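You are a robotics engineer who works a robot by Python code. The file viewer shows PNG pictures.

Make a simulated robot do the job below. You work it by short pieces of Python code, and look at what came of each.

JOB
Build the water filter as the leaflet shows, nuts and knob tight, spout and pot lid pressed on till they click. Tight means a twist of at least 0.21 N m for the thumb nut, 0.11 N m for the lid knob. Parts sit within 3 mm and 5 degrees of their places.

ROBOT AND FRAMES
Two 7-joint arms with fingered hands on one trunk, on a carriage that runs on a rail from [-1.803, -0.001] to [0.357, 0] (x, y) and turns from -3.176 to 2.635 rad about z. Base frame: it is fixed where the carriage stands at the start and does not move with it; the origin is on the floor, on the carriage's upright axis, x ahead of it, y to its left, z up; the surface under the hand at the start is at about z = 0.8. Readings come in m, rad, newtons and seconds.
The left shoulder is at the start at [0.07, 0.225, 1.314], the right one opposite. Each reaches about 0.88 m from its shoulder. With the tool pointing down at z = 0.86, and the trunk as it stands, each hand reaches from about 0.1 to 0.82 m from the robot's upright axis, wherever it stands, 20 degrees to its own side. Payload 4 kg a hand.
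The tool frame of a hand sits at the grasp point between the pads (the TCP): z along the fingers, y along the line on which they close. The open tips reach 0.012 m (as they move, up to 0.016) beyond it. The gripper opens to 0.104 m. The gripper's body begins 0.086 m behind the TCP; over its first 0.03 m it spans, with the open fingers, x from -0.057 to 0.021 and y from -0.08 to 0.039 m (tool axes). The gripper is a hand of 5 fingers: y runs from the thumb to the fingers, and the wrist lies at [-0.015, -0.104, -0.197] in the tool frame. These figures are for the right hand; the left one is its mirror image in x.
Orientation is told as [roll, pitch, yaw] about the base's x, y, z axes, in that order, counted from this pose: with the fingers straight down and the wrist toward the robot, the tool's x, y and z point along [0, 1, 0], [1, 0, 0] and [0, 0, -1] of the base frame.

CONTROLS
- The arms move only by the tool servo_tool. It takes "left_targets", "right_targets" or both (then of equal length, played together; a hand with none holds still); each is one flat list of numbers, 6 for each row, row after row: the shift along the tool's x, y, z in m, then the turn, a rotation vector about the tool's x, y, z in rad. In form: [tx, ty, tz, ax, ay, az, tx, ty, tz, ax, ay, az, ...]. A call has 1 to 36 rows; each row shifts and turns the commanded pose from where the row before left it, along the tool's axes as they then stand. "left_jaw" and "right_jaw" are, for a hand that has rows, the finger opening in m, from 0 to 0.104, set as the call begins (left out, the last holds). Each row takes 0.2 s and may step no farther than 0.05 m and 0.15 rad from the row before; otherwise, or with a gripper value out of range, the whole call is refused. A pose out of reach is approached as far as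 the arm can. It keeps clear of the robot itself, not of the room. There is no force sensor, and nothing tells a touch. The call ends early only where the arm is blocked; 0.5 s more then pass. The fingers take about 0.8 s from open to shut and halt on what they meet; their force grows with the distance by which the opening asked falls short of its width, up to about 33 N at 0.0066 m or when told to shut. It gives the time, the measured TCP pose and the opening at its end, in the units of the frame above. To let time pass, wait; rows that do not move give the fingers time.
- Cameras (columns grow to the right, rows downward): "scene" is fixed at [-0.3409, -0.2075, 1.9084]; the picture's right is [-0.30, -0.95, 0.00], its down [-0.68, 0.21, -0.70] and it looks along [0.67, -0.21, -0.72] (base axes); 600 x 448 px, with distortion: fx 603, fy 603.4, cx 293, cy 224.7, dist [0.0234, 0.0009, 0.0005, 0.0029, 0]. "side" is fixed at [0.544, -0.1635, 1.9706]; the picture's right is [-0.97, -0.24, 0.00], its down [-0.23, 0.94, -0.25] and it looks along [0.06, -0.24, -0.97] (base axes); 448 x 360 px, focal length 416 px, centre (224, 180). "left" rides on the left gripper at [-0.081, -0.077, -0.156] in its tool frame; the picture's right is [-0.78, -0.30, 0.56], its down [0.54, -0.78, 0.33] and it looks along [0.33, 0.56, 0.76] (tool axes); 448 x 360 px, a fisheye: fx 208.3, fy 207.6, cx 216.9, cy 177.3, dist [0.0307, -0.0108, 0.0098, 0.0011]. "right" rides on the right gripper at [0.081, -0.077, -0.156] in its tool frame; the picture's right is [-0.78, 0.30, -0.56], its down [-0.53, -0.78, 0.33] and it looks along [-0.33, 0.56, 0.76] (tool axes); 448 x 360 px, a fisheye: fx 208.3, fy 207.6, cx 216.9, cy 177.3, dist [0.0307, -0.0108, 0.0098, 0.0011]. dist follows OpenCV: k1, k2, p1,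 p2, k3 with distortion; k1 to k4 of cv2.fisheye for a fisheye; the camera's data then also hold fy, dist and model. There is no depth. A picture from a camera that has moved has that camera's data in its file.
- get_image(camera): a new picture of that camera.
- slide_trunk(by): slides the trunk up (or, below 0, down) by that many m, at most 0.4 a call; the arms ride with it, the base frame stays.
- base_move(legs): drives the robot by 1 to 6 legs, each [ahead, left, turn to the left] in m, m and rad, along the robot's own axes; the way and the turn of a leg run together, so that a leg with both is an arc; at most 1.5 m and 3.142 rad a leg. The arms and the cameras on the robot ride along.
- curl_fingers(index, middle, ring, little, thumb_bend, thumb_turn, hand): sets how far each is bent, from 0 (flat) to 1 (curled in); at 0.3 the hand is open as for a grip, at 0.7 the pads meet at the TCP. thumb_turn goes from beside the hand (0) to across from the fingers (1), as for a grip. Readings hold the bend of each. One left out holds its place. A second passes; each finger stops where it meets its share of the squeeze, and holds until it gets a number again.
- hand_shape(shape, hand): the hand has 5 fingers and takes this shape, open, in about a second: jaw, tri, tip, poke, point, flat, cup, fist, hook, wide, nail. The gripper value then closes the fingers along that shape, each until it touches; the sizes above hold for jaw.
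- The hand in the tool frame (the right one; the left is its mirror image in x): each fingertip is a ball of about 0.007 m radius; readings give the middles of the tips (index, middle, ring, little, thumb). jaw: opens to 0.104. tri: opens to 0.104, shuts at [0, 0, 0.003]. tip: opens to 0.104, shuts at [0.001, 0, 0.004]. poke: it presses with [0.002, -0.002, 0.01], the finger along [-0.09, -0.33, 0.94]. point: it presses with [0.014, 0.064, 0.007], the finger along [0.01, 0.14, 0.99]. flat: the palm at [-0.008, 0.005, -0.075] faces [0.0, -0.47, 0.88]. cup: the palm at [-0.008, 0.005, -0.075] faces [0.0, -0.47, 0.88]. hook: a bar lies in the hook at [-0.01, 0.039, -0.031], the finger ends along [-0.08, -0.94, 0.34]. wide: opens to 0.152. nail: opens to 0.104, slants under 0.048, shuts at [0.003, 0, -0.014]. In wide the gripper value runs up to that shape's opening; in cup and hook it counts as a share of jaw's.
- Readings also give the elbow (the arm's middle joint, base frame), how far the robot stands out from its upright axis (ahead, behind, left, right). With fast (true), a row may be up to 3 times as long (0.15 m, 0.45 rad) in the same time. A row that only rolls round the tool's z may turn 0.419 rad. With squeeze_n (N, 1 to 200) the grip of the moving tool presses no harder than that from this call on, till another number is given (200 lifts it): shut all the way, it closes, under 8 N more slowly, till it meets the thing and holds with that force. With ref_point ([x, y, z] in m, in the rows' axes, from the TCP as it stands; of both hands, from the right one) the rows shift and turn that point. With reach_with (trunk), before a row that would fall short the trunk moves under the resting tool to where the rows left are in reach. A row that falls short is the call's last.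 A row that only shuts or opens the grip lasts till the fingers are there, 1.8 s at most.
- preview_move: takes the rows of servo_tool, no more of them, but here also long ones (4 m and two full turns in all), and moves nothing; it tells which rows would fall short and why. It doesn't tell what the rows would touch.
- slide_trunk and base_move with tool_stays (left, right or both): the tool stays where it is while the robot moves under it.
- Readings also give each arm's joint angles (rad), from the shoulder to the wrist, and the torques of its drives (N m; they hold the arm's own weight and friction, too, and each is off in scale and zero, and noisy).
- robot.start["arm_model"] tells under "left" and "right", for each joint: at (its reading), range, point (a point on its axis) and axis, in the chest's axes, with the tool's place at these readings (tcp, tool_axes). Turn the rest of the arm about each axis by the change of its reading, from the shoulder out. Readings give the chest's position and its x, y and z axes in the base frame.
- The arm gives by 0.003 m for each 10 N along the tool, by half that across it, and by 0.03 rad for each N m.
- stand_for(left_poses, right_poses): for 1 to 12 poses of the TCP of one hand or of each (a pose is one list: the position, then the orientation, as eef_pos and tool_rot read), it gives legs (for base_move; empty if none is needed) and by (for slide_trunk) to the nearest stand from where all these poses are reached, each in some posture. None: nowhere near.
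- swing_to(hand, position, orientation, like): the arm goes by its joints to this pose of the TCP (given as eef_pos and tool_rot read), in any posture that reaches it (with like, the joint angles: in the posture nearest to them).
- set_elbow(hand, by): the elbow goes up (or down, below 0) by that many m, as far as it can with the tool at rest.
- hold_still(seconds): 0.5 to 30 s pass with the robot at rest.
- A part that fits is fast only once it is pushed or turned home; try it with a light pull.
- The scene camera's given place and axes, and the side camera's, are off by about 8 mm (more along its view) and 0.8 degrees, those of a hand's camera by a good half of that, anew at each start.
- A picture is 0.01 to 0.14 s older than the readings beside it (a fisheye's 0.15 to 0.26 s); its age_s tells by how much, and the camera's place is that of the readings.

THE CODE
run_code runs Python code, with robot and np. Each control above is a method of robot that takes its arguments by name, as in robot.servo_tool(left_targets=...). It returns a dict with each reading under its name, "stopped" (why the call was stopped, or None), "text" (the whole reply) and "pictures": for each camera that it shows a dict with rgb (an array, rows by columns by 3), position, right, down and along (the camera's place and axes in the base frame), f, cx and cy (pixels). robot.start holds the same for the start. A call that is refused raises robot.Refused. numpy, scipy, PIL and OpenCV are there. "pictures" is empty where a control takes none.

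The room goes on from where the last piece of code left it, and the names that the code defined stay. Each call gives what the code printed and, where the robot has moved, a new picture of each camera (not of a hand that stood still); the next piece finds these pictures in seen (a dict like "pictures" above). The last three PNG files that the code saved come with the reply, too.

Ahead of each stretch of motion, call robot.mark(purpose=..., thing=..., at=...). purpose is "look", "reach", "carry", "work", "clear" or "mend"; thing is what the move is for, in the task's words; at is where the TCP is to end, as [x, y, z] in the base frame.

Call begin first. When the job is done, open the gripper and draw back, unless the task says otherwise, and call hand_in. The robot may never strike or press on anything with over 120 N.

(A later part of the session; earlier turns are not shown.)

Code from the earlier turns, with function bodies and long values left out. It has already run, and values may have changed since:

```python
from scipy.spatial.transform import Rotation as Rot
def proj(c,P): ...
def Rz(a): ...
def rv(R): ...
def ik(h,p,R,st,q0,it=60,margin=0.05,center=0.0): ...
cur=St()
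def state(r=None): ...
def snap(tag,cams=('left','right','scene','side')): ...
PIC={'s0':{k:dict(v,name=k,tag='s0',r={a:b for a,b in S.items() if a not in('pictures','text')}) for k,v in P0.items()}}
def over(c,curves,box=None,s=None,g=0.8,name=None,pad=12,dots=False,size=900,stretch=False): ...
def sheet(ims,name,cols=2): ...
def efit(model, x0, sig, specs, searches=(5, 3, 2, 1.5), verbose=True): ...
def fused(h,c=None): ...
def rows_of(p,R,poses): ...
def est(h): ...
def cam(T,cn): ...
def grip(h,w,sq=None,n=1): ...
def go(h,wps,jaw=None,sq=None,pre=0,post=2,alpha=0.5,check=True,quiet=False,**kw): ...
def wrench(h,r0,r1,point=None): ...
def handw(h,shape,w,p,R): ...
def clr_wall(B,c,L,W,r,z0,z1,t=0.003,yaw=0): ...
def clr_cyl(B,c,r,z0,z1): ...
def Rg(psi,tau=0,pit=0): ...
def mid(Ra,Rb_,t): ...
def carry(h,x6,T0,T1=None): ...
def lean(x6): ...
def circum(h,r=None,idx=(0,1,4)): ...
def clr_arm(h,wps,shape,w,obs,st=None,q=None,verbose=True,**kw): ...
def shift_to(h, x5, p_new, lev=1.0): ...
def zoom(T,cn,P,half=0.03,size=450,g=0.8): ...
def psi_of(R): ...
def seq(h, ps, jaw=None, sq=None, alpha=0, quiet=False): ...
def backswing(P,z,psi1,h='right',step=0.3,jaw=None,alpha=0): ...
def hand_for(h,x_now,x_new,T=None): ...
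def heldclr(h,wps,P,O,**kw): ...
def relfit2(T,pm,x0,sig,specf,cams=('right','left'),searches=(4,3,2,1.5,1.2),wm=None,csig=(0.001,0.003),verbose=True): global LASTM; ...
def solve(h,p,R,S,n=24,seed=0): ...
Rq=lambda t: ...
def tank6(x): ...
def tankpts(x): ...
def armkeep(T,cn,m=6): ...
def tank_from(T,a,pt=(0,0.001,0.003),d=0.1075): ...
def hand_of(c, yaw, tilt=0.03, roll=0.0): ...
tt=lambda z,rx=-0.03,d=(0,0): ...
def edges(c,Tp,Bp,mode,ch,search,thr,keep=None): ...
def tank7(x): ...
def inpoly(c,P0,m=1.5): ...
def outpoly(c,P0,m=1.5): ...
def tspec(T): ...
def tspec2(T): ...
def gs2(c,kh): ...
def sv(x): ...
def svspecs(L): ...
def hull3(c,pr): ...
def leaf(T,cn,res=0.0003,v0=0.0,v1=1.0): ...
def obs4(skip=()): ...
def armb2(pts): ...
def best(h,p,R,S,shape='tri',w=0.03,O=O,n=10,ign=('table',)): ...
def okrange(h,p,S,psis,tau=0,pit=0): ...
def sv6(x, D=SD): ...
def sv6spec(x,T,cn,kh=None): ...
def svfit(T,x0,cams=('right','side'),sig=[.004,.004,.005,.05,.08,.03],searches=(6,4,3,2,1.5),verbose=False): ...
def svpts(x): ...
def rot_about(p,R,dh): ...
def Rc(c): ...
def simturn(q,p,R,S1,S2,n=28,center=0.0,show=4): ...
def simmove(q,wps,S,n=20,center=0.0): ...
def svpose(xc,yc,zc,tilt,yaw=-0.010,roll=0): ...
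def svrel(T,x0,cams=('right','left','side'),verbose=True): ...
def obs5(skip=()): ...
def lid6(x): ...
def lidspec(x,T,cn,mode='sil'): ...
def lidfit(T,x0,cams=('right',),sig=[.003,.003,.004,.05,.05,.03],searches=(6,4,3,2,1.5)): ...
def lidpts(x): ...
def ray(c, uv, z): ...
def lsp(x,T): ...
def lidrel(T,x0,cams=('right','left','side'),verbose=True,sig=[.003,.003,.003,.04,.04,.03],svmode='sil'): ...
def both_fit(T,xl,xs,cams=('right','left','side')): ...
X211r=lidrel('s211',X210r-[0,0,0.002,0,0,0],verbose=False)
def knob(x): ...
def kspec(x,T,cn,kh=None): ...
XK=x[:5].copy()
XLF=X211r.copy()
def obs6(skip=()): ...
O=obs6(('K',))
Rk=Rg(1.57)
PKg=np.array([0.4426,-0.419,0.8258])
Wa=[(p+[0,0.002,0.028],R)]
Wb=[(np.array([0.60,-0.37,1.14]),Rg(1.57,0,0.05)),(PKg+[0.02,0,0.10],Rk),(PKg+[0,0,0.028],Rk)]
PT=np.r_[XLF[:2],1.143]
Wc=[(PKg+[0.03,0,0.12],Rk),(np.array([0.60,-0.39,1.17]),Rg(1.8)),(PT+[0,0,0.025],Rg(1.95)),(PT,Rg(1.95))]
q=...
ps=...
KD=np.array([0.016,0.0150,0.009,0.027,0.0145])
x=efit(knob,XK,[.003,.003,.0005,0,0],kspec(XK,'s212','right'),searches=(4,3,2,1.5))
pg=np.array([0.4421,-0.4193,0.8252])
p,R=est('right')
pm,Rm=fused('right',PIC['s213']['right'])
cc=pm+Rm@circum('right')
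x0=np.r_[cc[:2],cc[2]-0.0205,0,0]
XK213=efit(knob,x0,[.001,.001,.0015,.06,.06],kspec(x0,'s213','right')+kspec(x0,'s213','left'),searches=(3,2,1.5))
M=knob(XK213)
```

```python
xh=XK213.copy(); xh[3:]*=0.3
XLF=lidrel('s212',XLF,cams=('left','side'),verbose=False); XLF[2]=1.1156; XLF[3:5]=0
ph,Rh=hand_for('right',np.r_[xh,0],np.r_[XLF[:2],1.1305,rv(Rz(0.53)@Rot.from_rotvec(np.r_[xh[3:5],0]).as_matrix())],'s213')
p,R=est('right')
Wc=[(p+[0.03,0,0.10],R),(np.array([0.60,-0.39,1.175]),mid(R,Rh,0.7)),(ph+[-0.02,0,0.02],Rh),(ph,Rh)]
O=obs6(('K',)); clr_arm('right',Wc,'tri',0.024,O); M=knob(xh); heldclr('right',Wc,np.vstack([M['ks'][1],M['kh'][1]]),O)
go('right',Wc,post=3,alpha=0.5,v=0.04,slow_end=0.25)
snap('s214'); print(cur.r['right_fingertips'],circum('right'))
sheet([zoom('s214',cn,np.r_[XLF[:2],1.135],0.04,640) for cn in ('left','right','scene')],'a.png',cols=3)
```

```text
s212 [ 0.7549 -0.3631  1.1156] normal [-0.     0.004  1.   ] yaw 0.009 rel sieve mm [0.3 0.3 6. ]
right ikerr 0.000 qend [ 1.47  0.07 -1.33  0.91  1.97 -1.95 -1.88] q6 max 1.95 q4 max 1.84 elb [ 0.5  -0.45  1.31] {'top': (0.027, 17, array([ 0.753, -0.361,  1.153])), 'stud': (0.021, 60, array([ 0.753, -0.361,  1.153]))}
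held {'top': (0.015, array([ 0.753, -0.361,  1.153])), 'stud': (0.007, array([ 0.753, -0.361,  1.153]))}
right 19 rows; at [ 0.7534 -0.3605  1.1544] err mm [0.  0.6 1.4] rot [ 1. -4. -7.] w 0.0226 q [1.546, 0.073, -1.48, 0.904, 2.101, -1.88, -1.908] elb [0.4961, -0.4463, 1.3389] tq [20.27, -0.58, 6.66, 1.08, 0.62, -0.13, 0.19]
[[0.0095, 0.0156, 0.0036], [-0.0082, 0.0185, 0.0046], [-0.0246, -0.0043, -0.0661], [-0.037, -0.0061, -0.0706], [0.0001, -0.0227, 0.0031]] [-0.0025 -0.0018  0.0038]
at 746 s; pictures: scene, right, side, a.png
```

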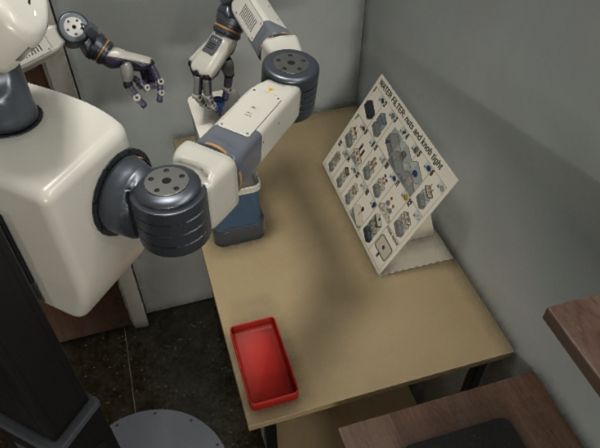

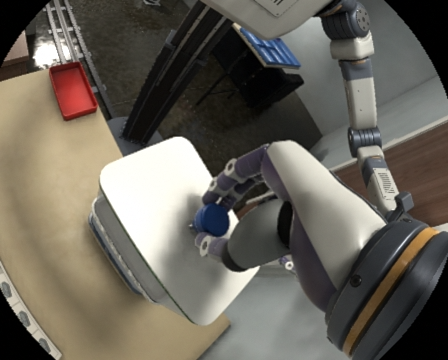

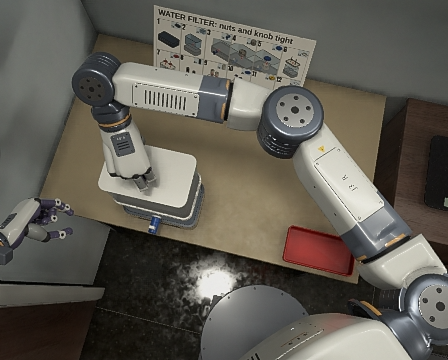

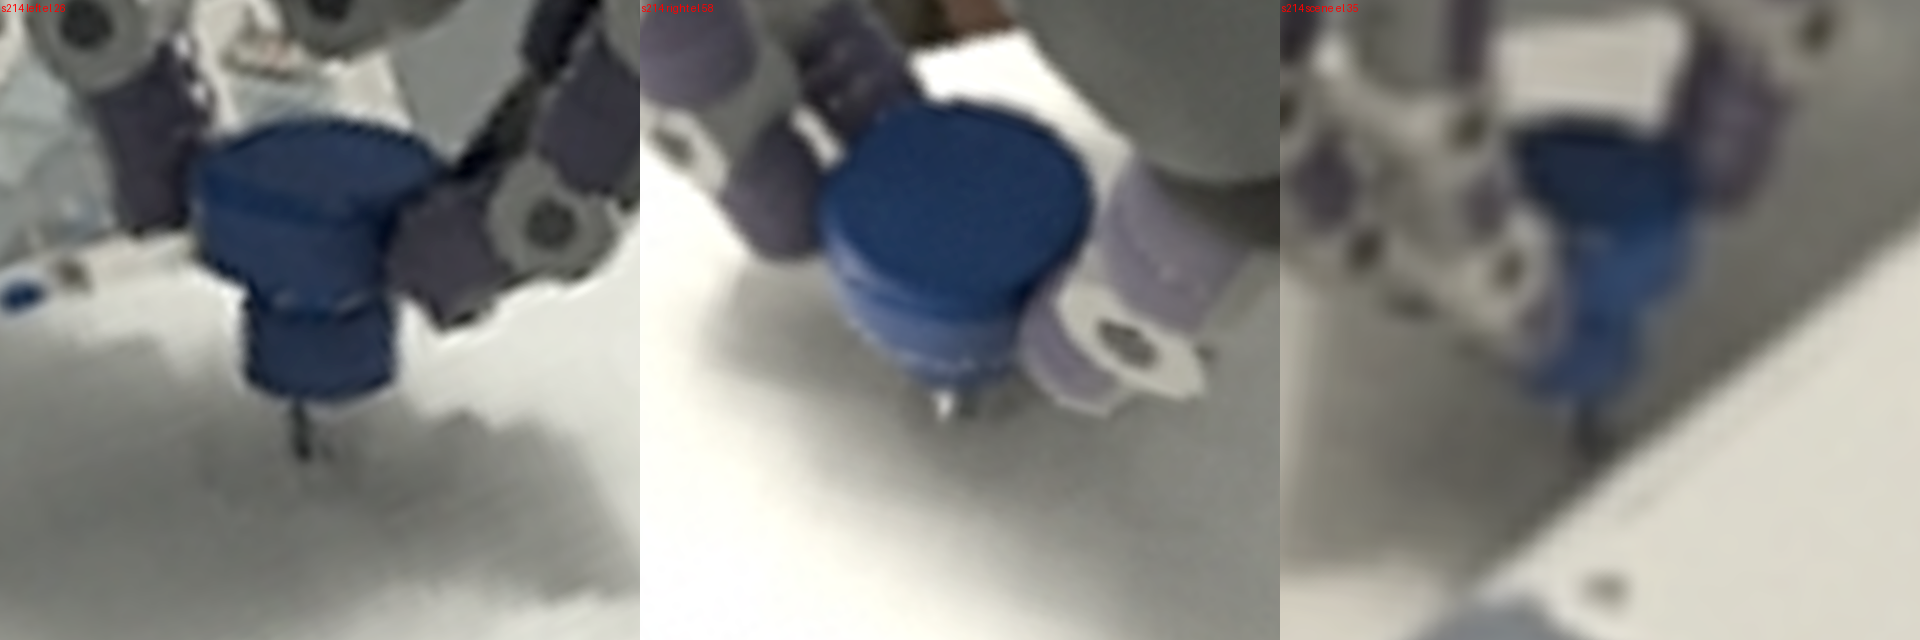

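```python
def tipkeep(T,cn,m=1.5):
    c=cam(T,cn); r=c['r']; p,R=fused('right',PIC[T]['right']); B=handw('right','tri',max(r['right_gripper_width'],0)+0.004,p,R)
    t=p+np.array(r['right_fingertips'])[[0,1,4]]@R.T
    B=np.vstack([np.c_[t,[0.007,0.007,0.008]]]); q0=proj(c,B[:,:3]); rad=[]
    for b,q in zip(B,q0):
        d=b[:3]-c['position']; a=np.cross(d,[0,0,1.]); a/=np.linalg.norm(a); rad.append(np.linalg.norm(proj(c,(b[:3]+a*b[3])[None])[0]-q))
    return lambda P,q:np.all(np.linalg.norm(q[:,None]-q0[None],axis=2)>np.array(rad)+m,axis=1)
def knobrel(T,x0,cams=('right','left'),sig=[.002,.002,.002,.06,.06],verbose=True,free=False,xl=None):
    x=np.array(x0); WL=lid6(XLF if xl is None else xl)
    if free: x=np.r_[x[:5],KD]; sig=list(sig)+[.0005,.001,.0005,.0005,.001]
    def f(c,kh):
        cn=c['name']; kh=armkeep(T,cn,4); tk=tipkeep(T,cn)
        return [('lo','top','lum',8,kh)]+[s_[1:] for s_ in kspec(x,T,cn,tk)]
    for k in range(2): x=relfit2(T,knob,x,sig,f,cams=cams,searches=(4,3,2,1.5) if k==0 else (2,1.5),wm=WL,verbose=verbose and k==1,csig=(0.0015,0.003))
    print(T,'knob foot rel. stud foot mm',np.round(1000*(x[:3]-XLF[:3]),1),'tilt',np.round(x[3:5],3),x[5:]); return x
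x0=lean(carry('right',np.r_[xh,0],'s213','s214'))
xk=knobrel('s214',x0,free=True); KD=xk[5:].copy(); XK214=xk[:5]
def kview(T,cams=('left','right'),name='a.png'):
    sheet([over(cam(T,cn),[LASTM[k+'@'+cn][i] for k,i in (('kh',0),('kh',1),('ks',1),('ls',0),('ls',1))],size=800,pad=12) for cn in cams],name)
kview('s214')
```

```text
x [ 0.7557 -0.3607  1.1297 -0.049  -0.0225  0.0152  0.0138  0.0086  0.0271  0.0153 -0.0004 -0.0019  0.0008  0.0012  0.0013 -0.0017  0.0002 -0.0005 -0.0001 -0.0012 -0.0003  0.0007] 
sd [0.0003 0.0003 0.0003 0.0299 0.0169 0.0003 0.0005 0.0002 0.0004 0.0007 0.0006 0.0005 0.0004 0.0026 0.0024 0.0019 0.0006 0.0006 0.0008 0.0023 0.002  0.0022] 
 [('s214', 'right', 'lo@right', 91, 0.08), ('s214', 'right', 'kh@right', 23, 0.13), ('s214', 'right', 'ks@right', 16, 0.1), ('s214', 'left', 'lo@left', 90, 0.07), ('s214', 'left', 'kh@left', 20, 0.15), ('s214', 'left', 'ks@left', 27, 0.08)]
s214 knob foot rel. stud foot mm [ 0.8  2.3 14.1] tilt [-0.049 -0.022] [0.0152 0.0138 0.0086 0.0271 0.0153]
at 746 s; pictures: a.png
```

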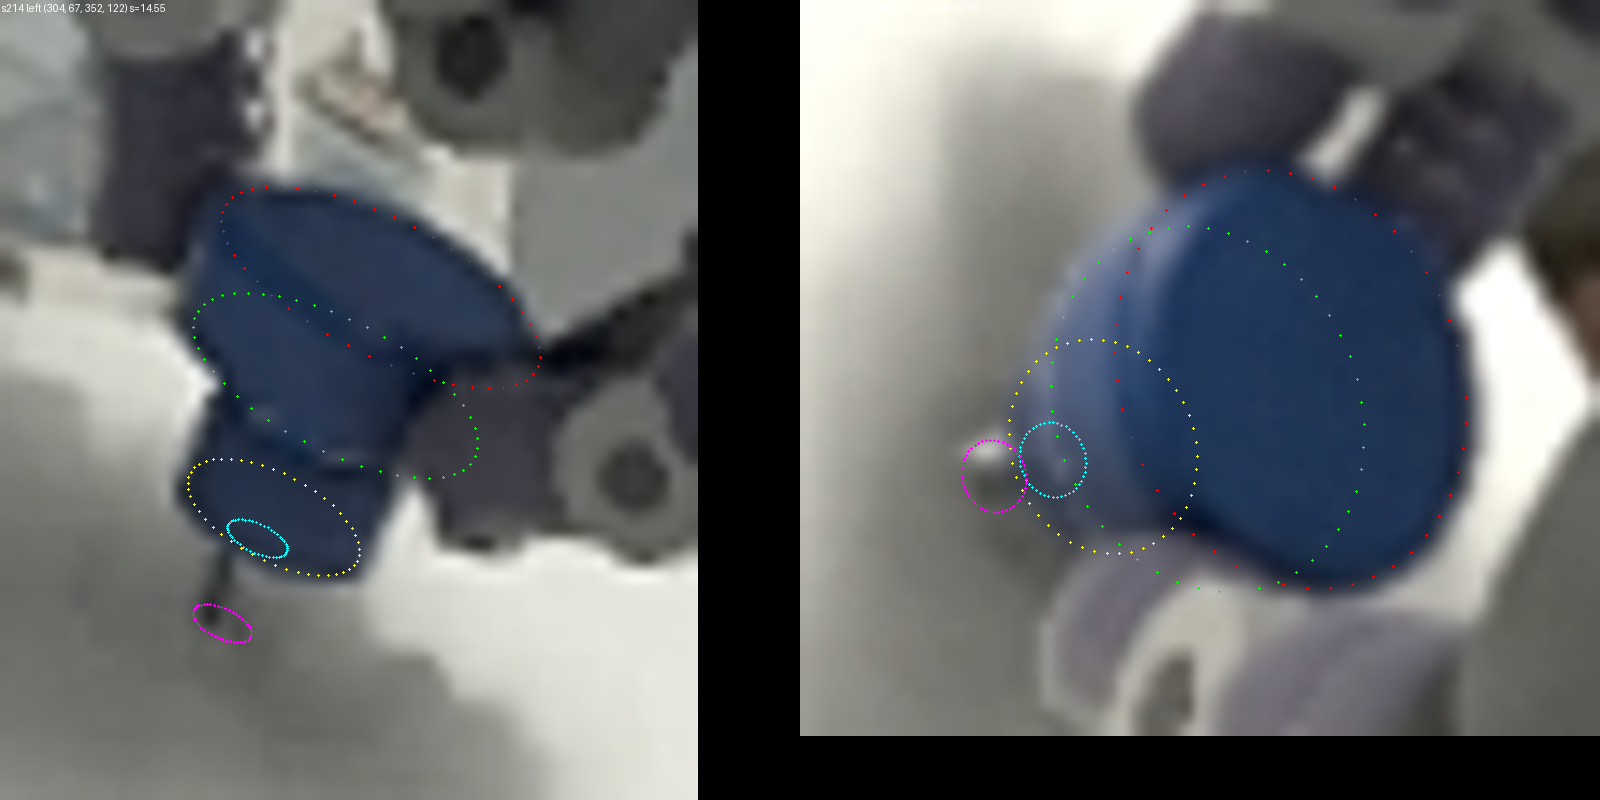

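```python
p1,R1=shift_to('right',XK214,np.r_[XLF[:2],1.1156+0.0118],lev=0.5)
go('right',[(p1,R1)],v=0.003,w=0.02,acc=1,post=3,alpha=0)
snap('s215',('left','right')); r215=cur.r
XK215=knobrel('s215',lean(carry('right',np.r_[XK214,0],'s214','s215')),verbose=False); kview('s215')
```

```text
right 5 rows; at [ 0.7521 -0.3638  1.1523] err mm [-0.8 -0.1  0.9] rot [-7. -1. -3.] w 0.0226 q [1.539, 0.068, -1.477, 0.874, 2.108, -1.897, -1.923] elb [0.4998, -0.4481, 1.33] tq [20.06, -0.59, 6.69, 0.94, 0.67, -0.2, 0.22]
s215 knob foot rel. stud foot mm [-0.5 -0.2 12.1] tilt [-0.033 -0.018] []
at 747 s; pictures: scene, side, a.png
```

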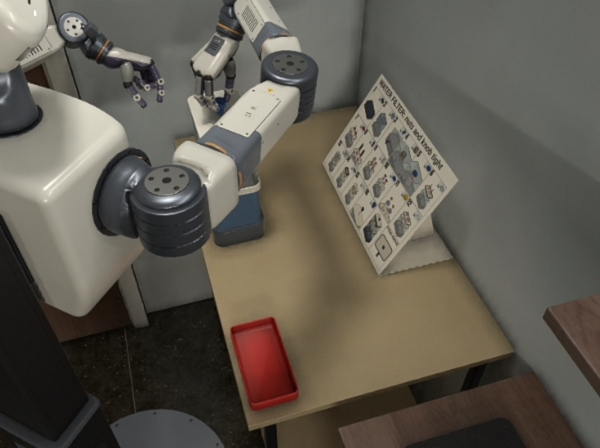

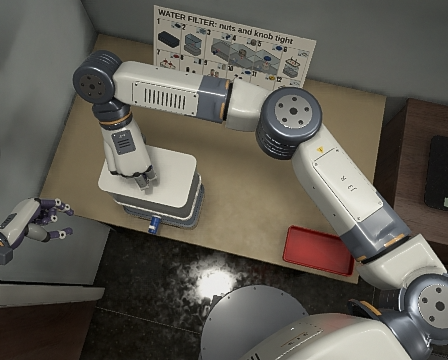

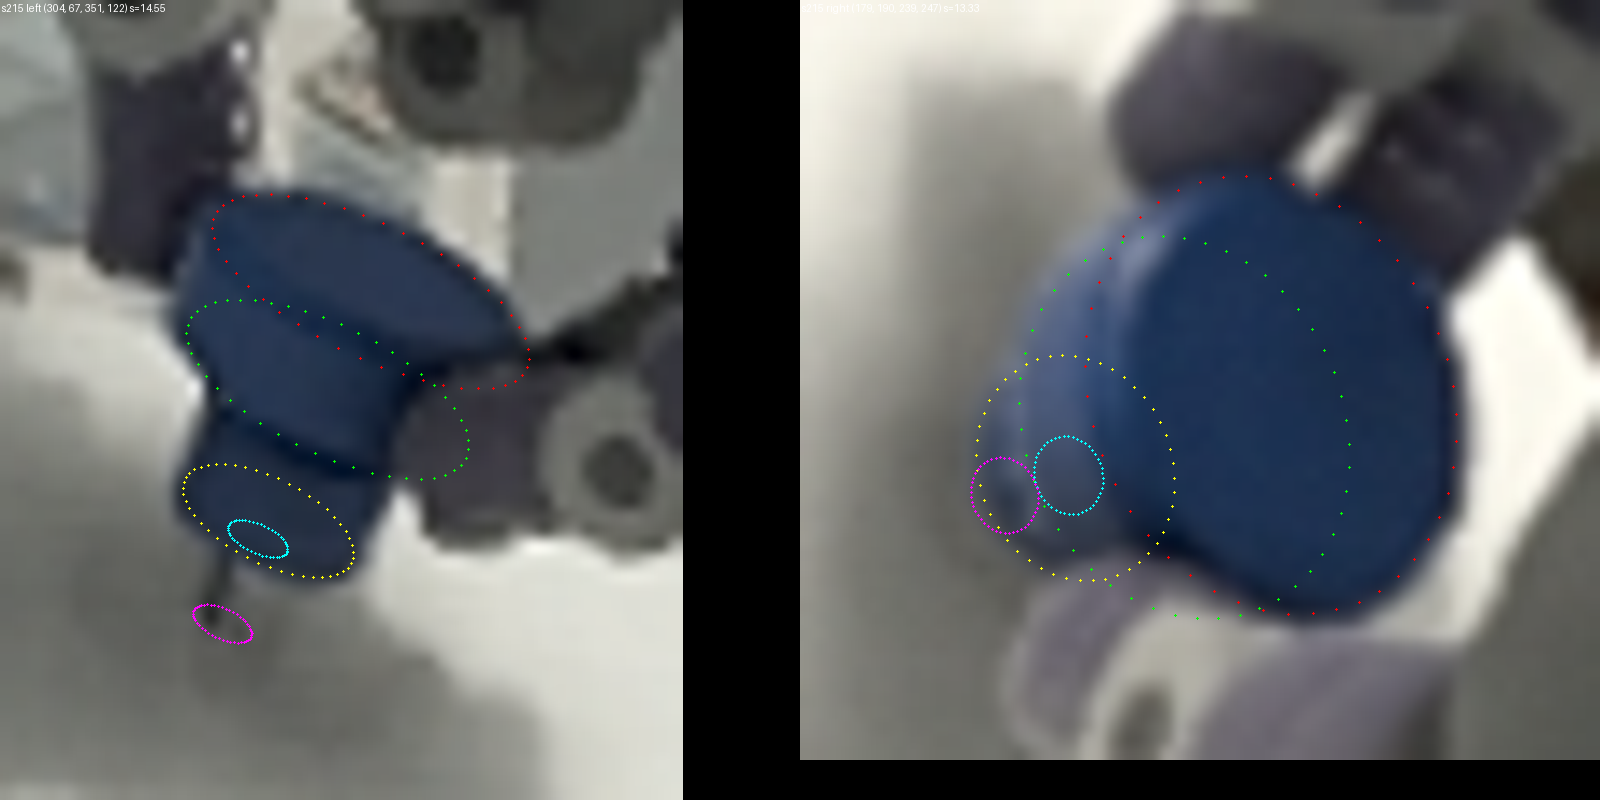

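```python
p1,R1=shift_to('right',XK215,np.r_[XLF[:2],1.1156+0.0105],lev=0.4)
go('right',[(p1,R1),(p1+[0,0,-0.0055],R1)],v=0.002,w=0.02,acc=1,blend=0,post=3,alpha=0)
print(wrench('right',r215,cur.r),cur.r['right_fingertips'])
snap('s216',('left','right'))
x0=lean(carry('right',np.r_[XK215,0],'s215','s216')); print(x0)
XK216=knobrel('s216',x0,verbose=False); kview('s216')
```

```text
right 7 rows; at [ 0.7541 -0.3647  1.1438] err mm [ 0.6 -0.9 -0.5] rot [-5. -0. -3.] w 0.0221 q [1.524, 0.056, -1.477, 0.843, 2.105, -1.904, -1.944] elb [0.5051, -0.4441, 1.3281] tq [19.69, -1.25, 6.68, 0.75, 0.65, -0.26, 0.17]
[ 0.19  0.07 -0.39  0.01  0.07  0.09] [[0.0089, 0.0172, 0.0044], [-0.0088, 0.0194, 0.0039], [-0.0246, -0.0043, -0.0661], [-0.037, -0.0061, -0.0706], [0.0001, -0.0227, 0.0031]]
[ 0.7563 -0.3638  1.1192 -0.0173 -0.0102]
s216 knob foot rel. stud foot mm [-0.2 -0.5  3.6] tilt [-0.024 -0.017] []
at 748 s; pictures: scene, right, side, a.png
```

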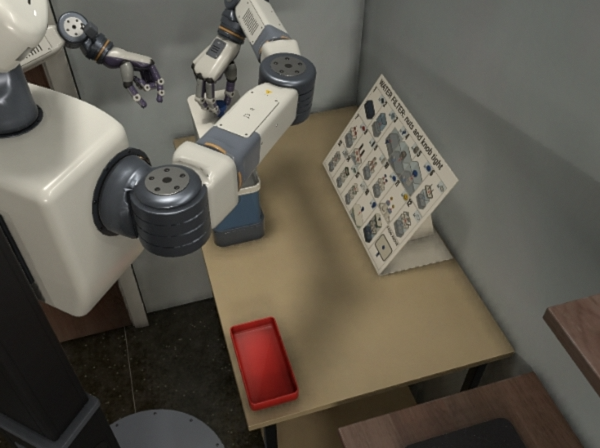

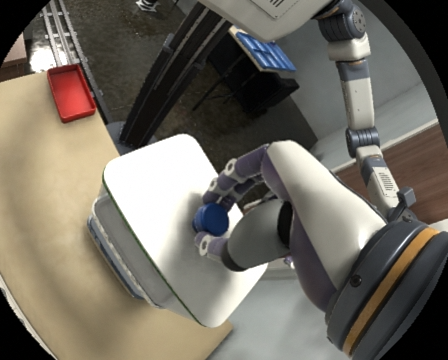

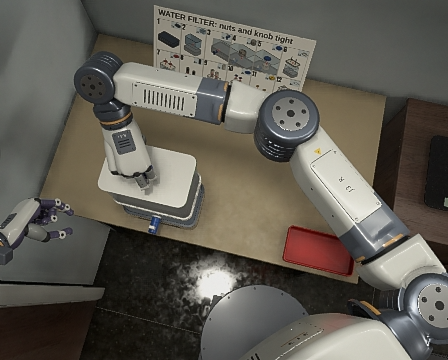

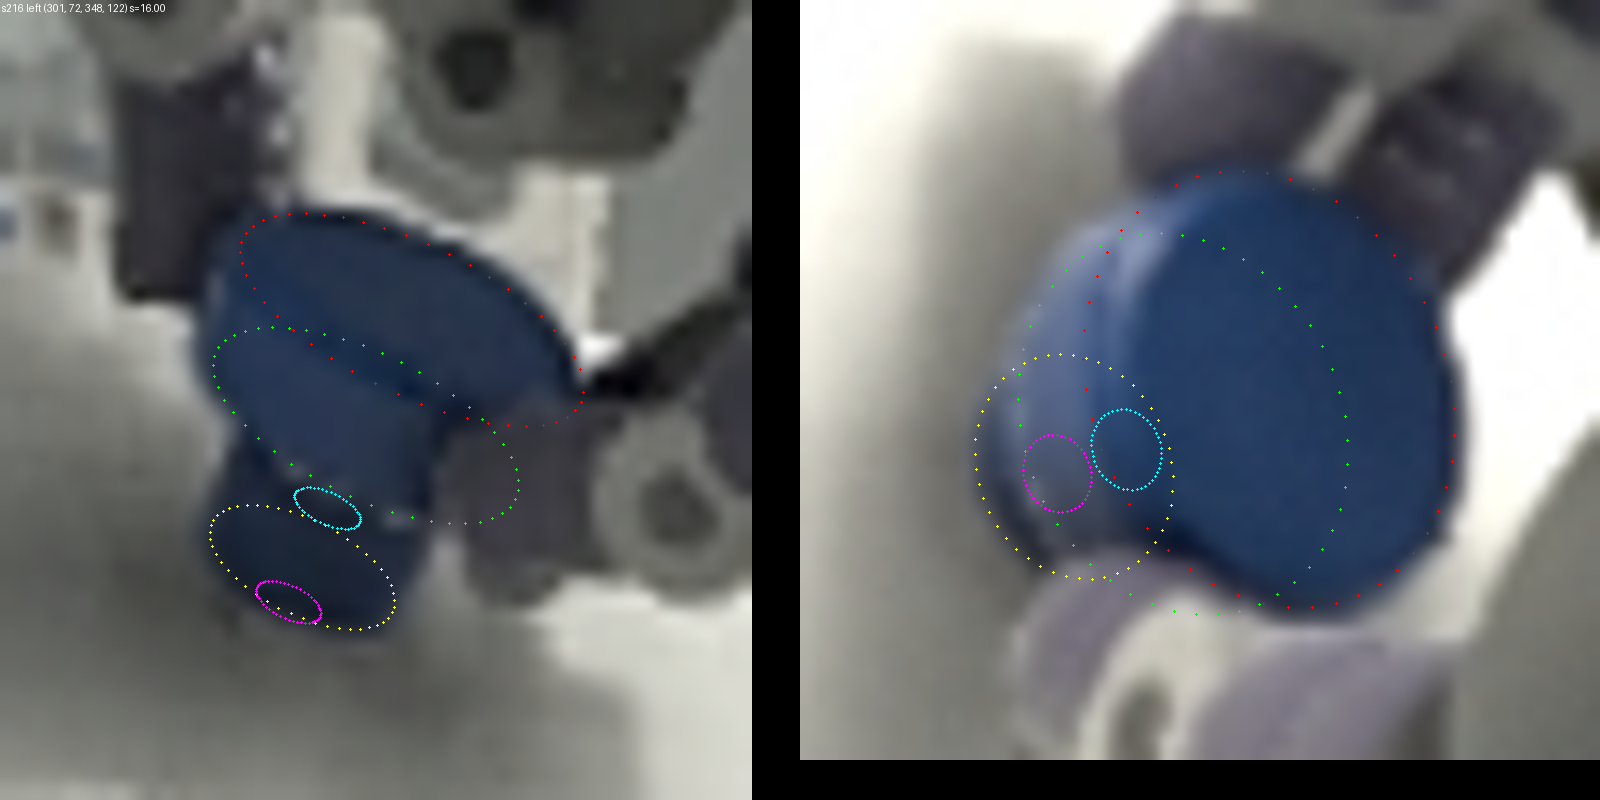

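```python
p,R=est('right')
go('right',[(p+[0,0.0003,-0.003],R)],v=0.002,acc=1,blend=0,post=3,alpha=0)
print(wrench('right',r215,cur.r),cur.r['right_fingertips'])
snap('s217',('left','right'))
x0=lean(carry('right',np.r_[XK216,0],'s216','s217')); print(x0)
XK217=knobrel('s217',x0,verbose=False); kview('s217')
pm,Rm=fused('right',PIC['s217']['right']); print('head centre in tool',np.round((XK217[:3]+[0,0,0.021]-pm)@Rm,4),'psi',psi_of(Rm),'tilt',Rm[:,2],'est',est('right')[0])
```

```text
right 5 rows; at [ 0.7529 -0.3637  1.1433] err mm [-0.6 -0.1  1.9] rot [-6. -3. -4.] w 0.0226 q [1.522, 0.056, -1.475, 0.843, 2.101, -1.902, -1.946] elb [0.5047, -0.4455, 1.3254] tq [17.25, -1.91, 5.19, 0.79, 0.54, -0.04, 0.18]
[-0.3   1.49 -5.5   0.06  0.12  0.04] [[0.0089, 0.0172, 0.0044], [-0.008, 0.0179, 0.0042], [-0.0246, -0.0043, -0.0661], [-0.037, -0.0061, -0.0706], [0.0006, -0.0222, 0.0022]]
[ 0.7535 -0.3625  1.1186 -0.0259 -0.0205]
s217 knob foot rel. stud foot mm [-0.2 -1.   3.7] tilt [-0.052 -0.02 ] []
head centre in tool [-0.0014 -0.0014  0.0029] psi 2.0964801533268846 tilt [-0.0144  0.0322 -0.9994] est [ 0.7535 -0.3635  1.1413]
at 749 s; pictures: scene, side, a.png
```

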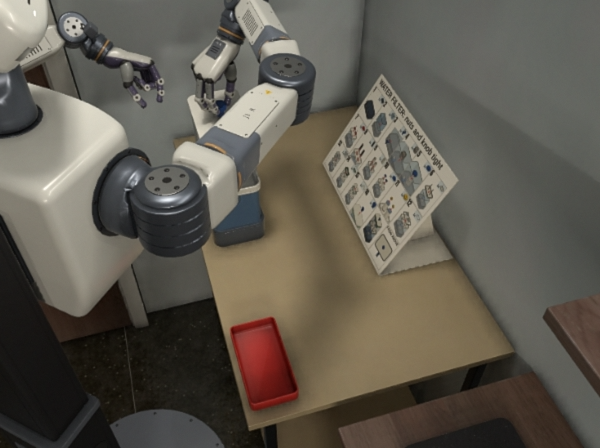

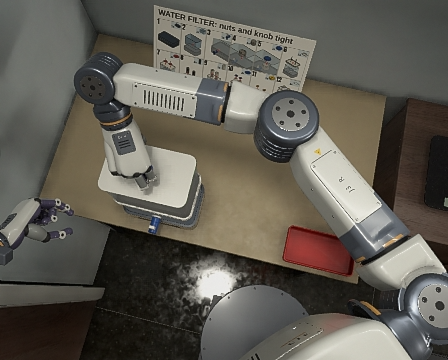

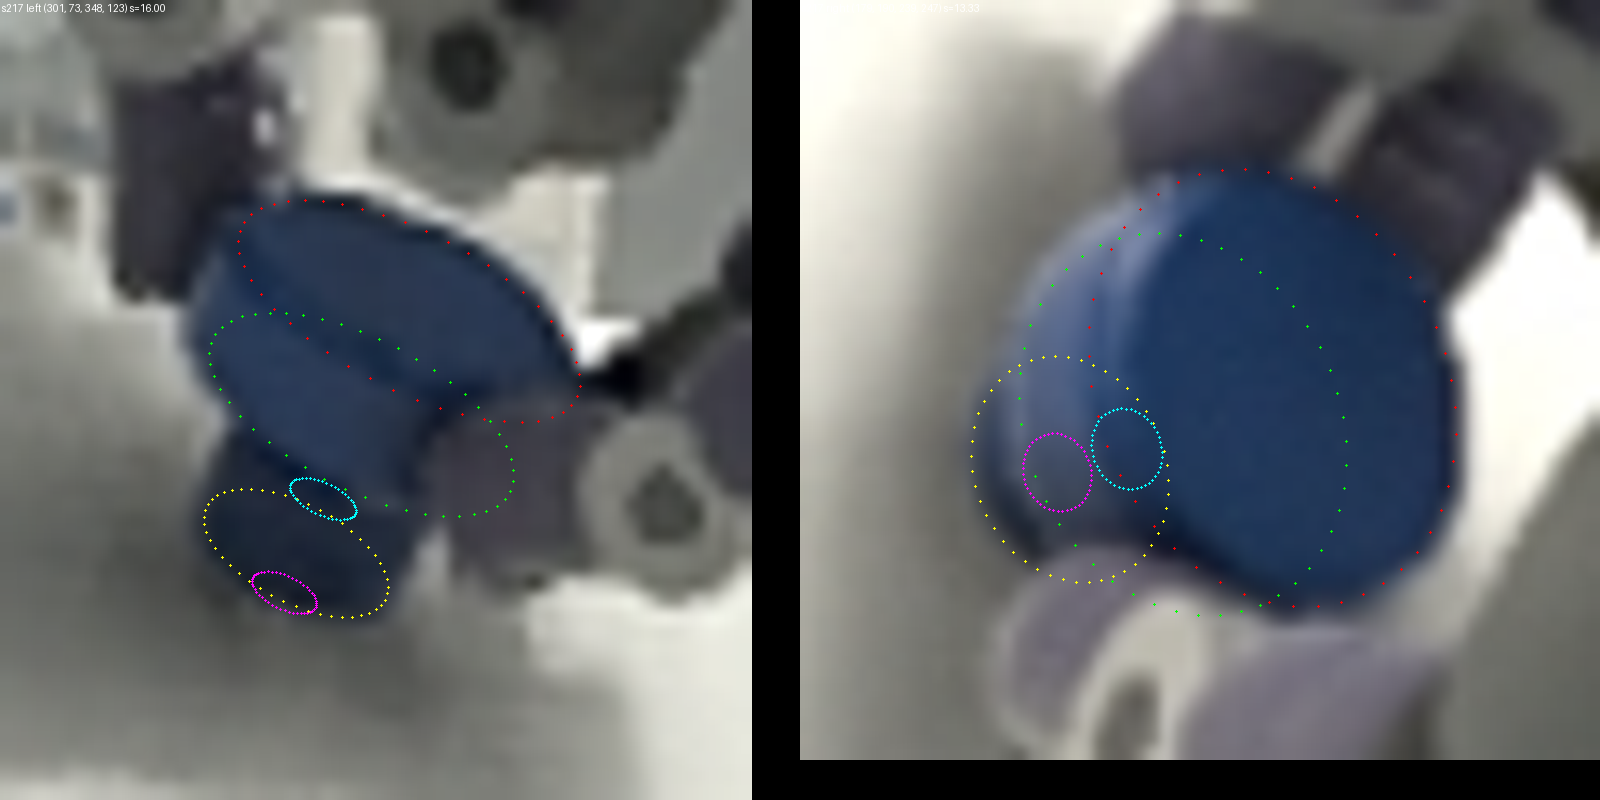

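```python
AX=np.array([0.7550,-0.3641])
robot.mark(purpose='work',thing='lid knob',at=[float(AX[0]),float(AX[1]),1.142])
p,R=est('right'); s0=psi_of(R); off=np.array([-0.0012,-0.0012,0])
n=27; k=np.arange(n); w_=np.minimum(1,np.minimum((k+1)*0.5,(n-k)*0.5)); w_=np.cumsum(w_)/w_.sum()
E0=Rot.from_matrix(Rg(s0).T@R).as_rotvec(); ps=[]
for t in w_:
    a=s0+(-1.5-s0)*t; f=max(0,1-t*4); Rt=Rg(a)@Rot.from_rotvec(E0*f).as_matrix(); pt=np.r_[AX,1.1418]-Rg(a)@off
    ps.append((pt+f*(p-(np.r_[AX,1.1418]-Rg(s0)@off)),Rt))
seq('right',ps+[ps[-1]])
snap('s218',('left','right','side')); print(cur.r['right_fingertips'])
def state_now(T,z0=1.1185):
    xl=lidrel(T,XLF,cams=('right','left','side'),verbose=False)
    x=knobrel(T,np.r_[xl[:2],z0,0,0],sig=[.001,.001,.002,.02,.02],verbose=False,xl=np.r_[xl[:2],1.1156,0,0,xl[5]])
    return xl,x
xl,xk=state_now('s218'); kview('s218')
```

```text
right 28 rows; at [ 0.7578 -0.3658  1.1431] err mm [ 1.5 -0.6  1.3] rot [-3.  2. -1.] w 0.0218 q [1.726, 0.115, -1.761, 1.618, 1.208, -1.796, 2.211] elb [0.4866, -0.4579, 1.3909] tq [16.55, 0.33, 8.0, -1.23, -0.47, -0.35, 0.27]
[[0.0092, 0.015, 0.0042], [-0.008, 0.0179, 0.0042], [-0.0246, -0.0043, -0.0661], [-0.037, -0.0061, -0.0706], [0.0006, -0.022, 0.0043]]
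s218 [ 0.7561 -0.3629  1.1155] normal [-0.003  0.003  1.   ] yaw -0.031 rel sieve mm [1.5 0.4 6. ]
s218 knob foot rel. stud foot mm [2.7 0.9 4.5] tilt [0.019 0.011] []
at 755 s; pictures: scene, right, side, a.png
```

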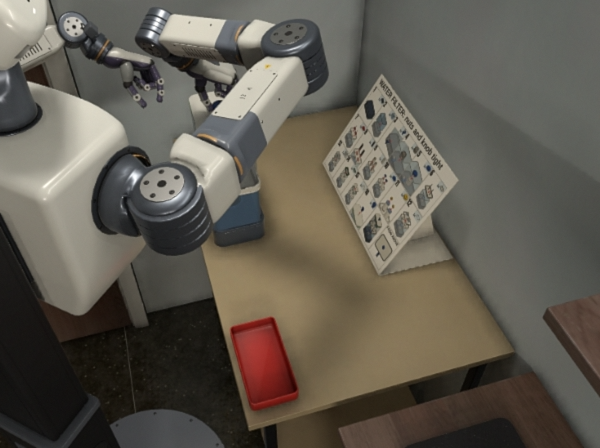

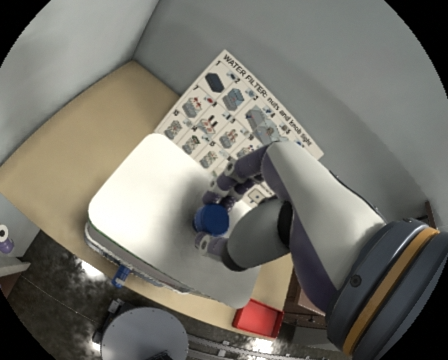

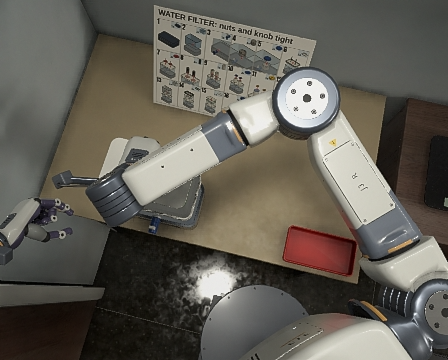

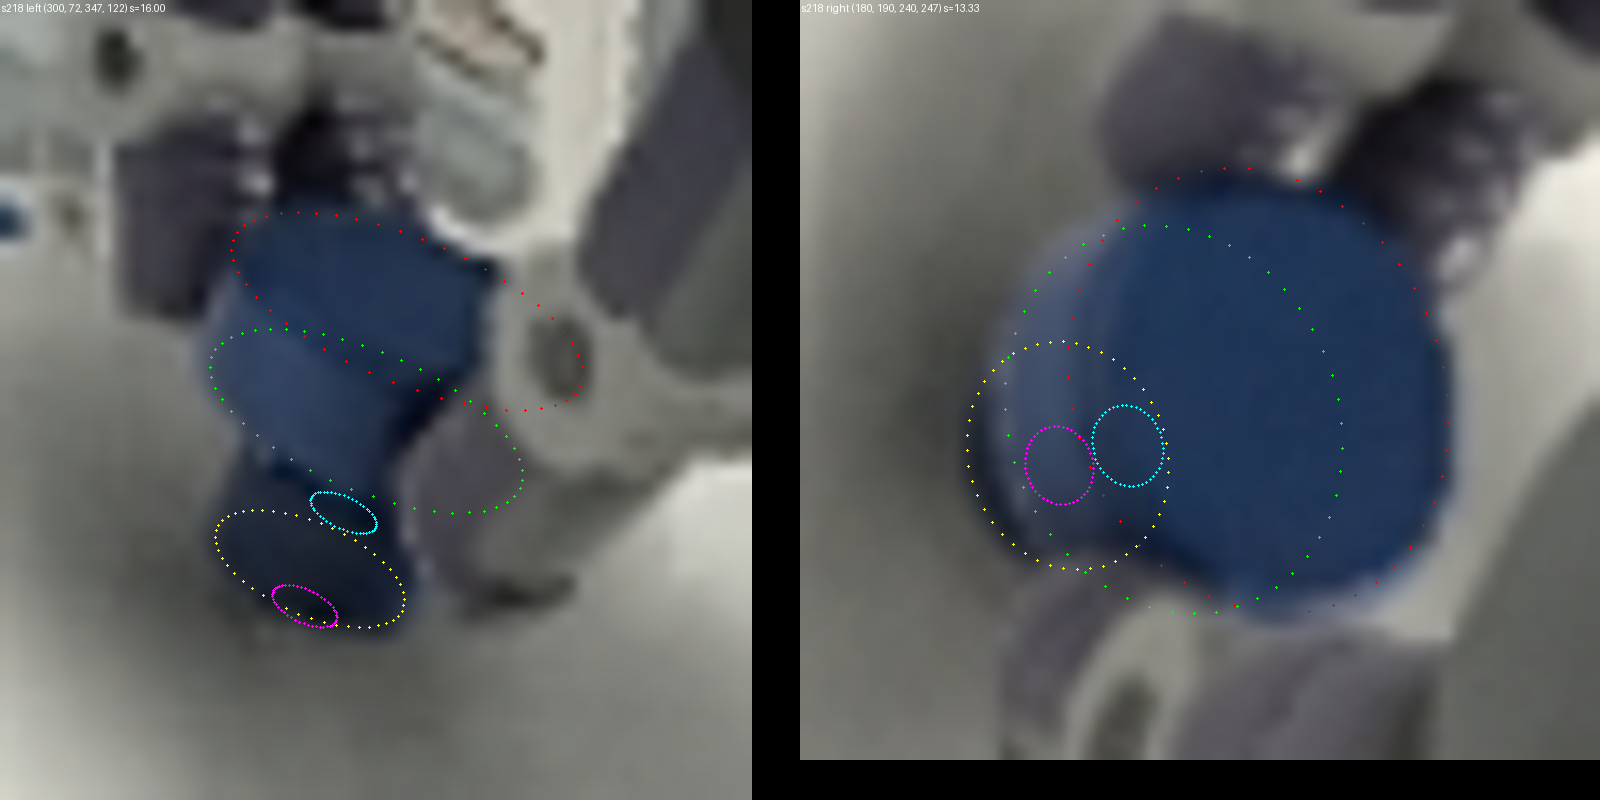

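```python
r_g=cur.r
cur.r=robot.servo_tool(right_targets=[0.]*6,right_jaw=0.046); print(wrench('right',cur.r,r_g,point=np.r_[AX,1.14]),r_g['right_tool_rot'],cur.r['right_tool_rot'],cur.r['right_eef_pos'])
AX=np.array([0.7555,-0.3640])
backswing(AX,1.1432,2.1,step=0.33)
cur.r=robot.hold_still(seconds=0.5)
snap('s219')
xl,xk=state_now('s219'); kview('s219')
zoom('s219','left',[0.7545,-0.3635,1.05],0.15,1100).save('b.png')
```

```text
[ 0.27 -0.08  0.42  0.19  0.03 -0.11] [-0.001, -0.003, -1.5] [-0.001, -0.003, -1.5] [0.7583, -0.3653, 1.1428]
right 13 rows; at [ 0.7557 -0.3658  1.1433] err mm [ 0.2 -1.8  0.1] rot [-3.  3.  1.] w 0.0457 q [1.543, 0.061, -1.508, 0.869, 2.105, -1.876, -1.943] elb [0.5025, -0.446, 1.3331] tq [20.31, -1.34, 6.42, 0.35, 0.6, -0.31, 0.2]
s219 [ 0.7557 -0.3638  1.115 ] normal [ 0.003 -0.004  1.   ] yaw -0.026 rel sieve mm [ 1.1 -0.5  5.5]
s219 knob foot rel. stud foot mm [ 0.5 -1.3  3.4] tilt [-0.002  0.001] []
at 760 s; pictures: scene, right, side, a.png, b.png
```

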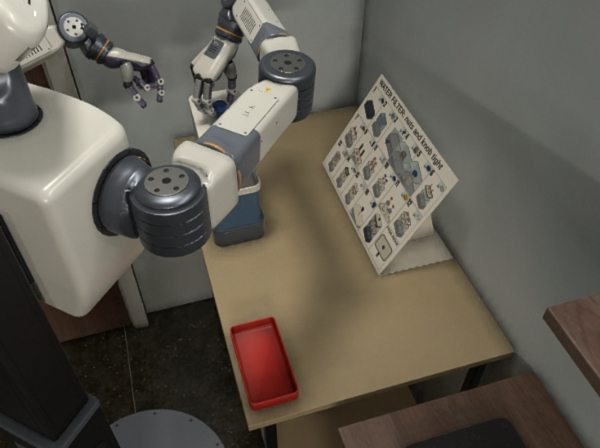

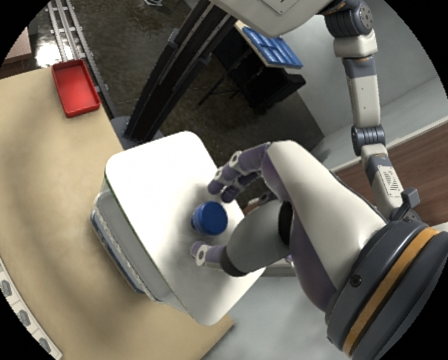

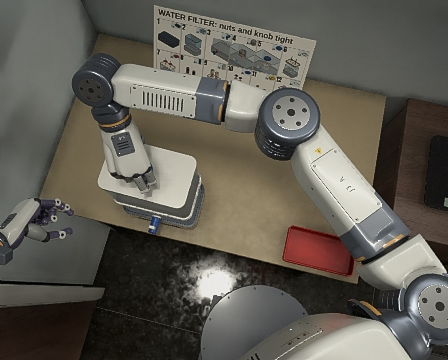

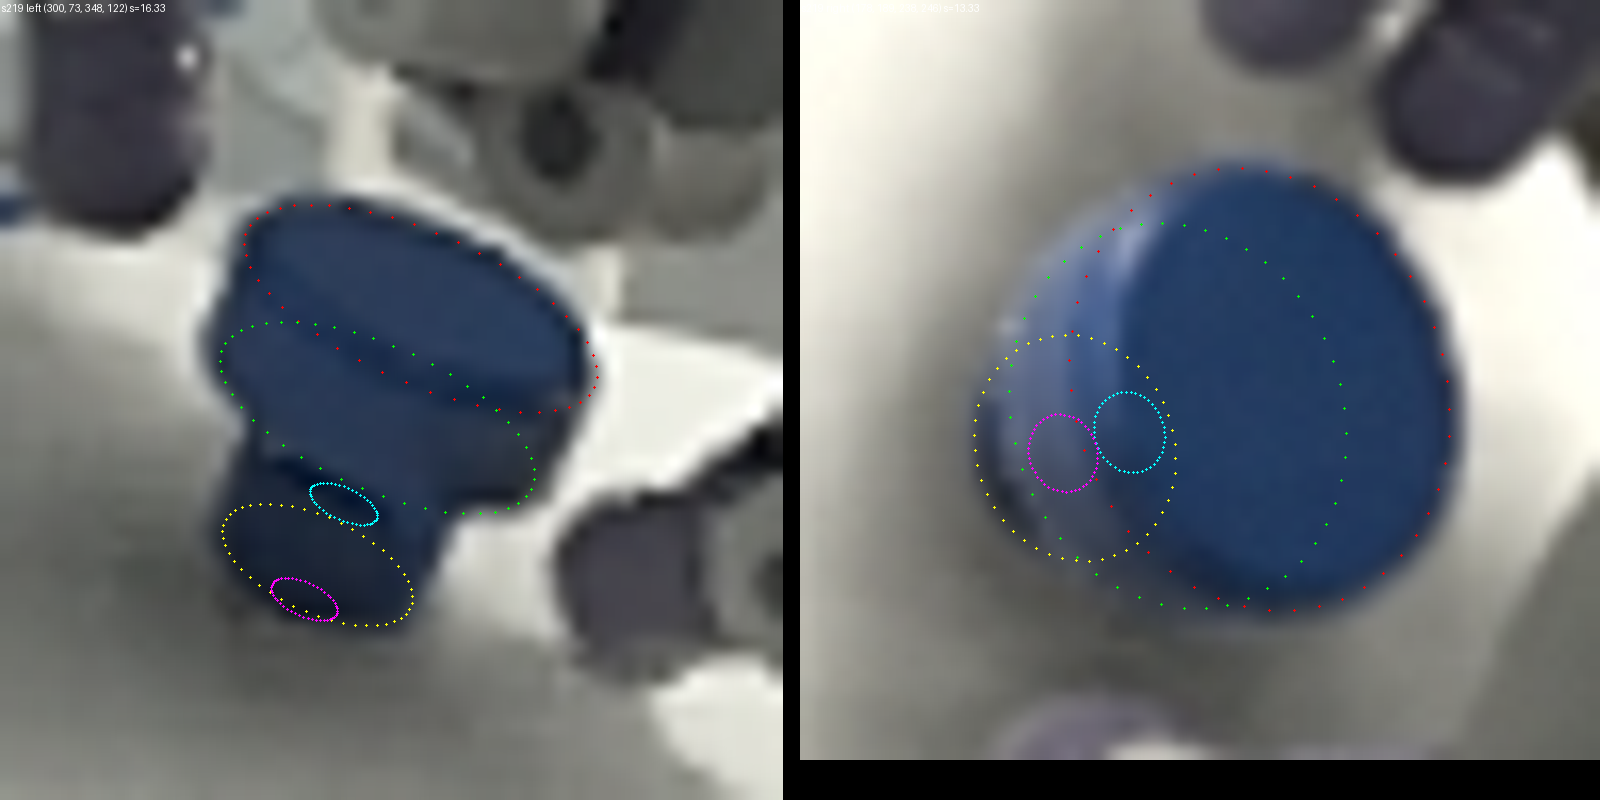

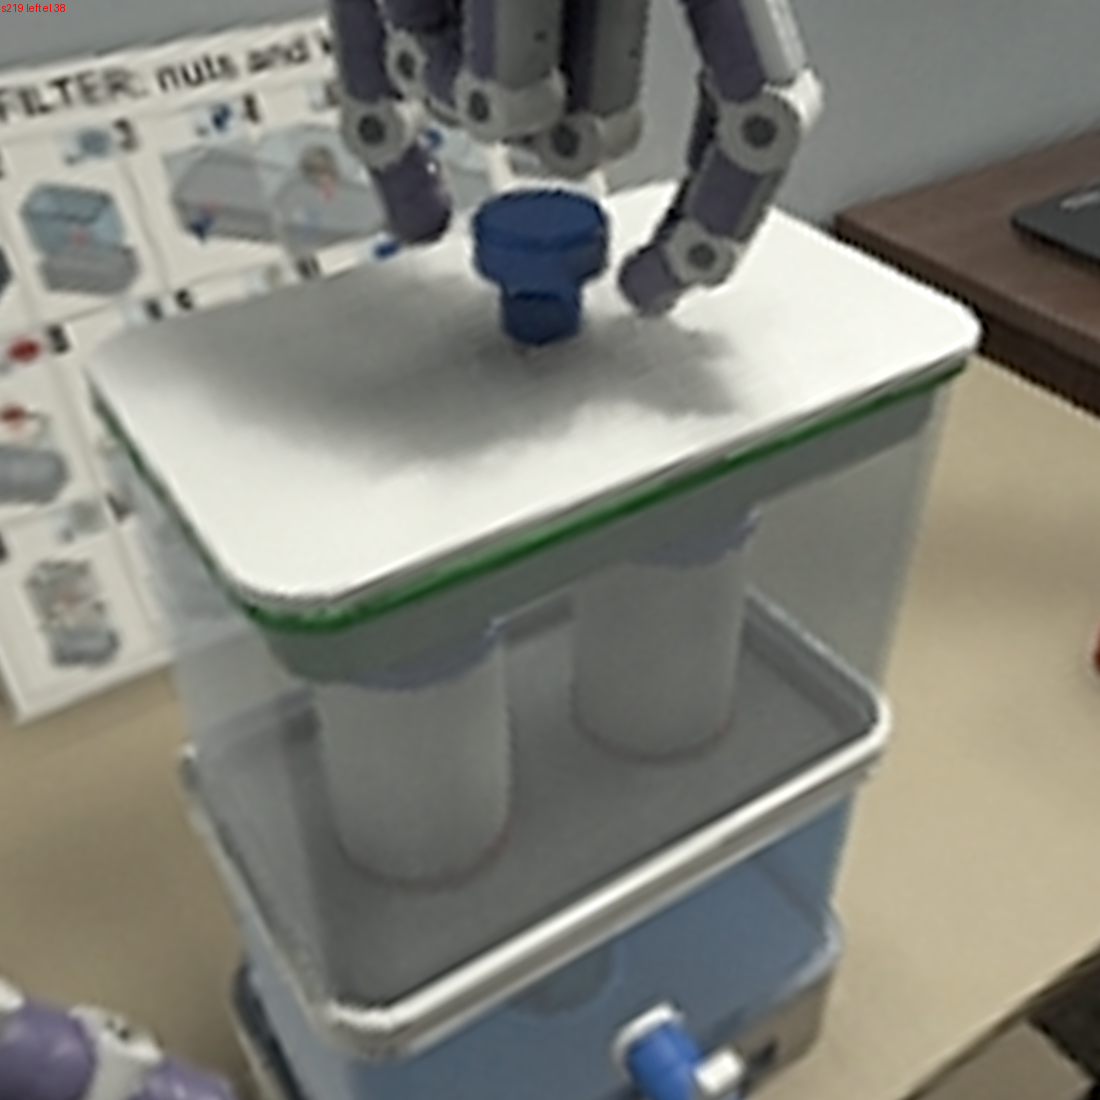

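```python
KH=[]
def kstroke(z,sq=12,tag=None,psi1=-1.5):
    p,R=est('right'); s0=psi_of(R)
    cur.r=robot.servo_tool(right_targets=[0.]*6,right_jaw=0.0,squeeze_n=sq); r=cur.r; f0=[r['right_fingertips'][k] for k in (0,1,4)]; print('closed',r['right_gripper_width'],f0)
    pc=np.r_[AX,z]; ps=[(pc,Rg(s0-0.12))]; rest=psi1-s0+0.12; n=int(np.ceil(abs(rest)/0.25))+1; w_=np.minimum(1,(n-np.arange(n))*0.5); w_=np.cumsum(w_)/w_.sum()
    ps+=[(pc,Rg(s0-0.12+rest*t)) for t in w_]
    seq('right',ps,quiet=True); r=cur.r; print('end   ',r['right_gripper_width'],[r['right_fingertips'][k] for k in (0,1,4)],r['right_tool_rot'],r['right_eef_pos'],'q7',r['right_joint torques'][6]); return r
def kback(z,tag,psi1=2.1):
    r_g=cur.r; cur.r=robot.servo_tool(right_targets=[0.]*6,right_jaw=0.046)
    print('released',wrench('right',cur.r,r_g,point=np.r_[AX,1.14]),'yaw',r_g['right_tool_rot'][2],cur.r['right_tool_rot'][2],'dq7 %.2f'%(r_g['right_joint torques'][6]-cur.r['right_joint torques'][6]))
    backswing(AX,z,psi1,step=0.35); snap(tag)
    xl,xk=state_now(tag); KH.append((tag,xl,xk)); pm,Rm=fused('right',PIC[tag]['right'])
    x=efit(knob,np.r_[xk[:3],0,0],[.003,.003,.0001,0,0],kspec(xk,tag,'right',tipkeep(tag,'right')),searches=(4,3,2,1.5),verbose=False); print('knob in tool',np.round((x[:3]+[0,0,0.0205]-pm)@Rm,4))
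AX=np.array([0.7548,-0.3640])
kstroke(1.1418)
snap('s220',('left','right','side')); lidrel('s220',xl,verbose=False)
zoom('s220','left',np.r_[XLF[:2],1.13],0.06,800).save('a.png')
```

```text
closed 0.026 [[0.0091, 0.018, 0.004], [-0.0077, 0.018, 0.0035], [0.0003, -0.0226, 0.0031]]
end    0.0224 [[0.0094, 0.0177, 0.0056], [-0.0093, 0.017, 0.0024], [0.0003, -0.0203, 0.0028]] [0.005, -0.006, -1.503] [0.7564, -0.364, 1.1439] q7 0.17
s220 [ 0.7568 -0.3625  1.1157] normal [-0.001  0.003  1.   ] yaw -0.042 rel sieve mm [2.1 0.8 6.2]
at 765 s; pictures: scene, right, side, a.png
```

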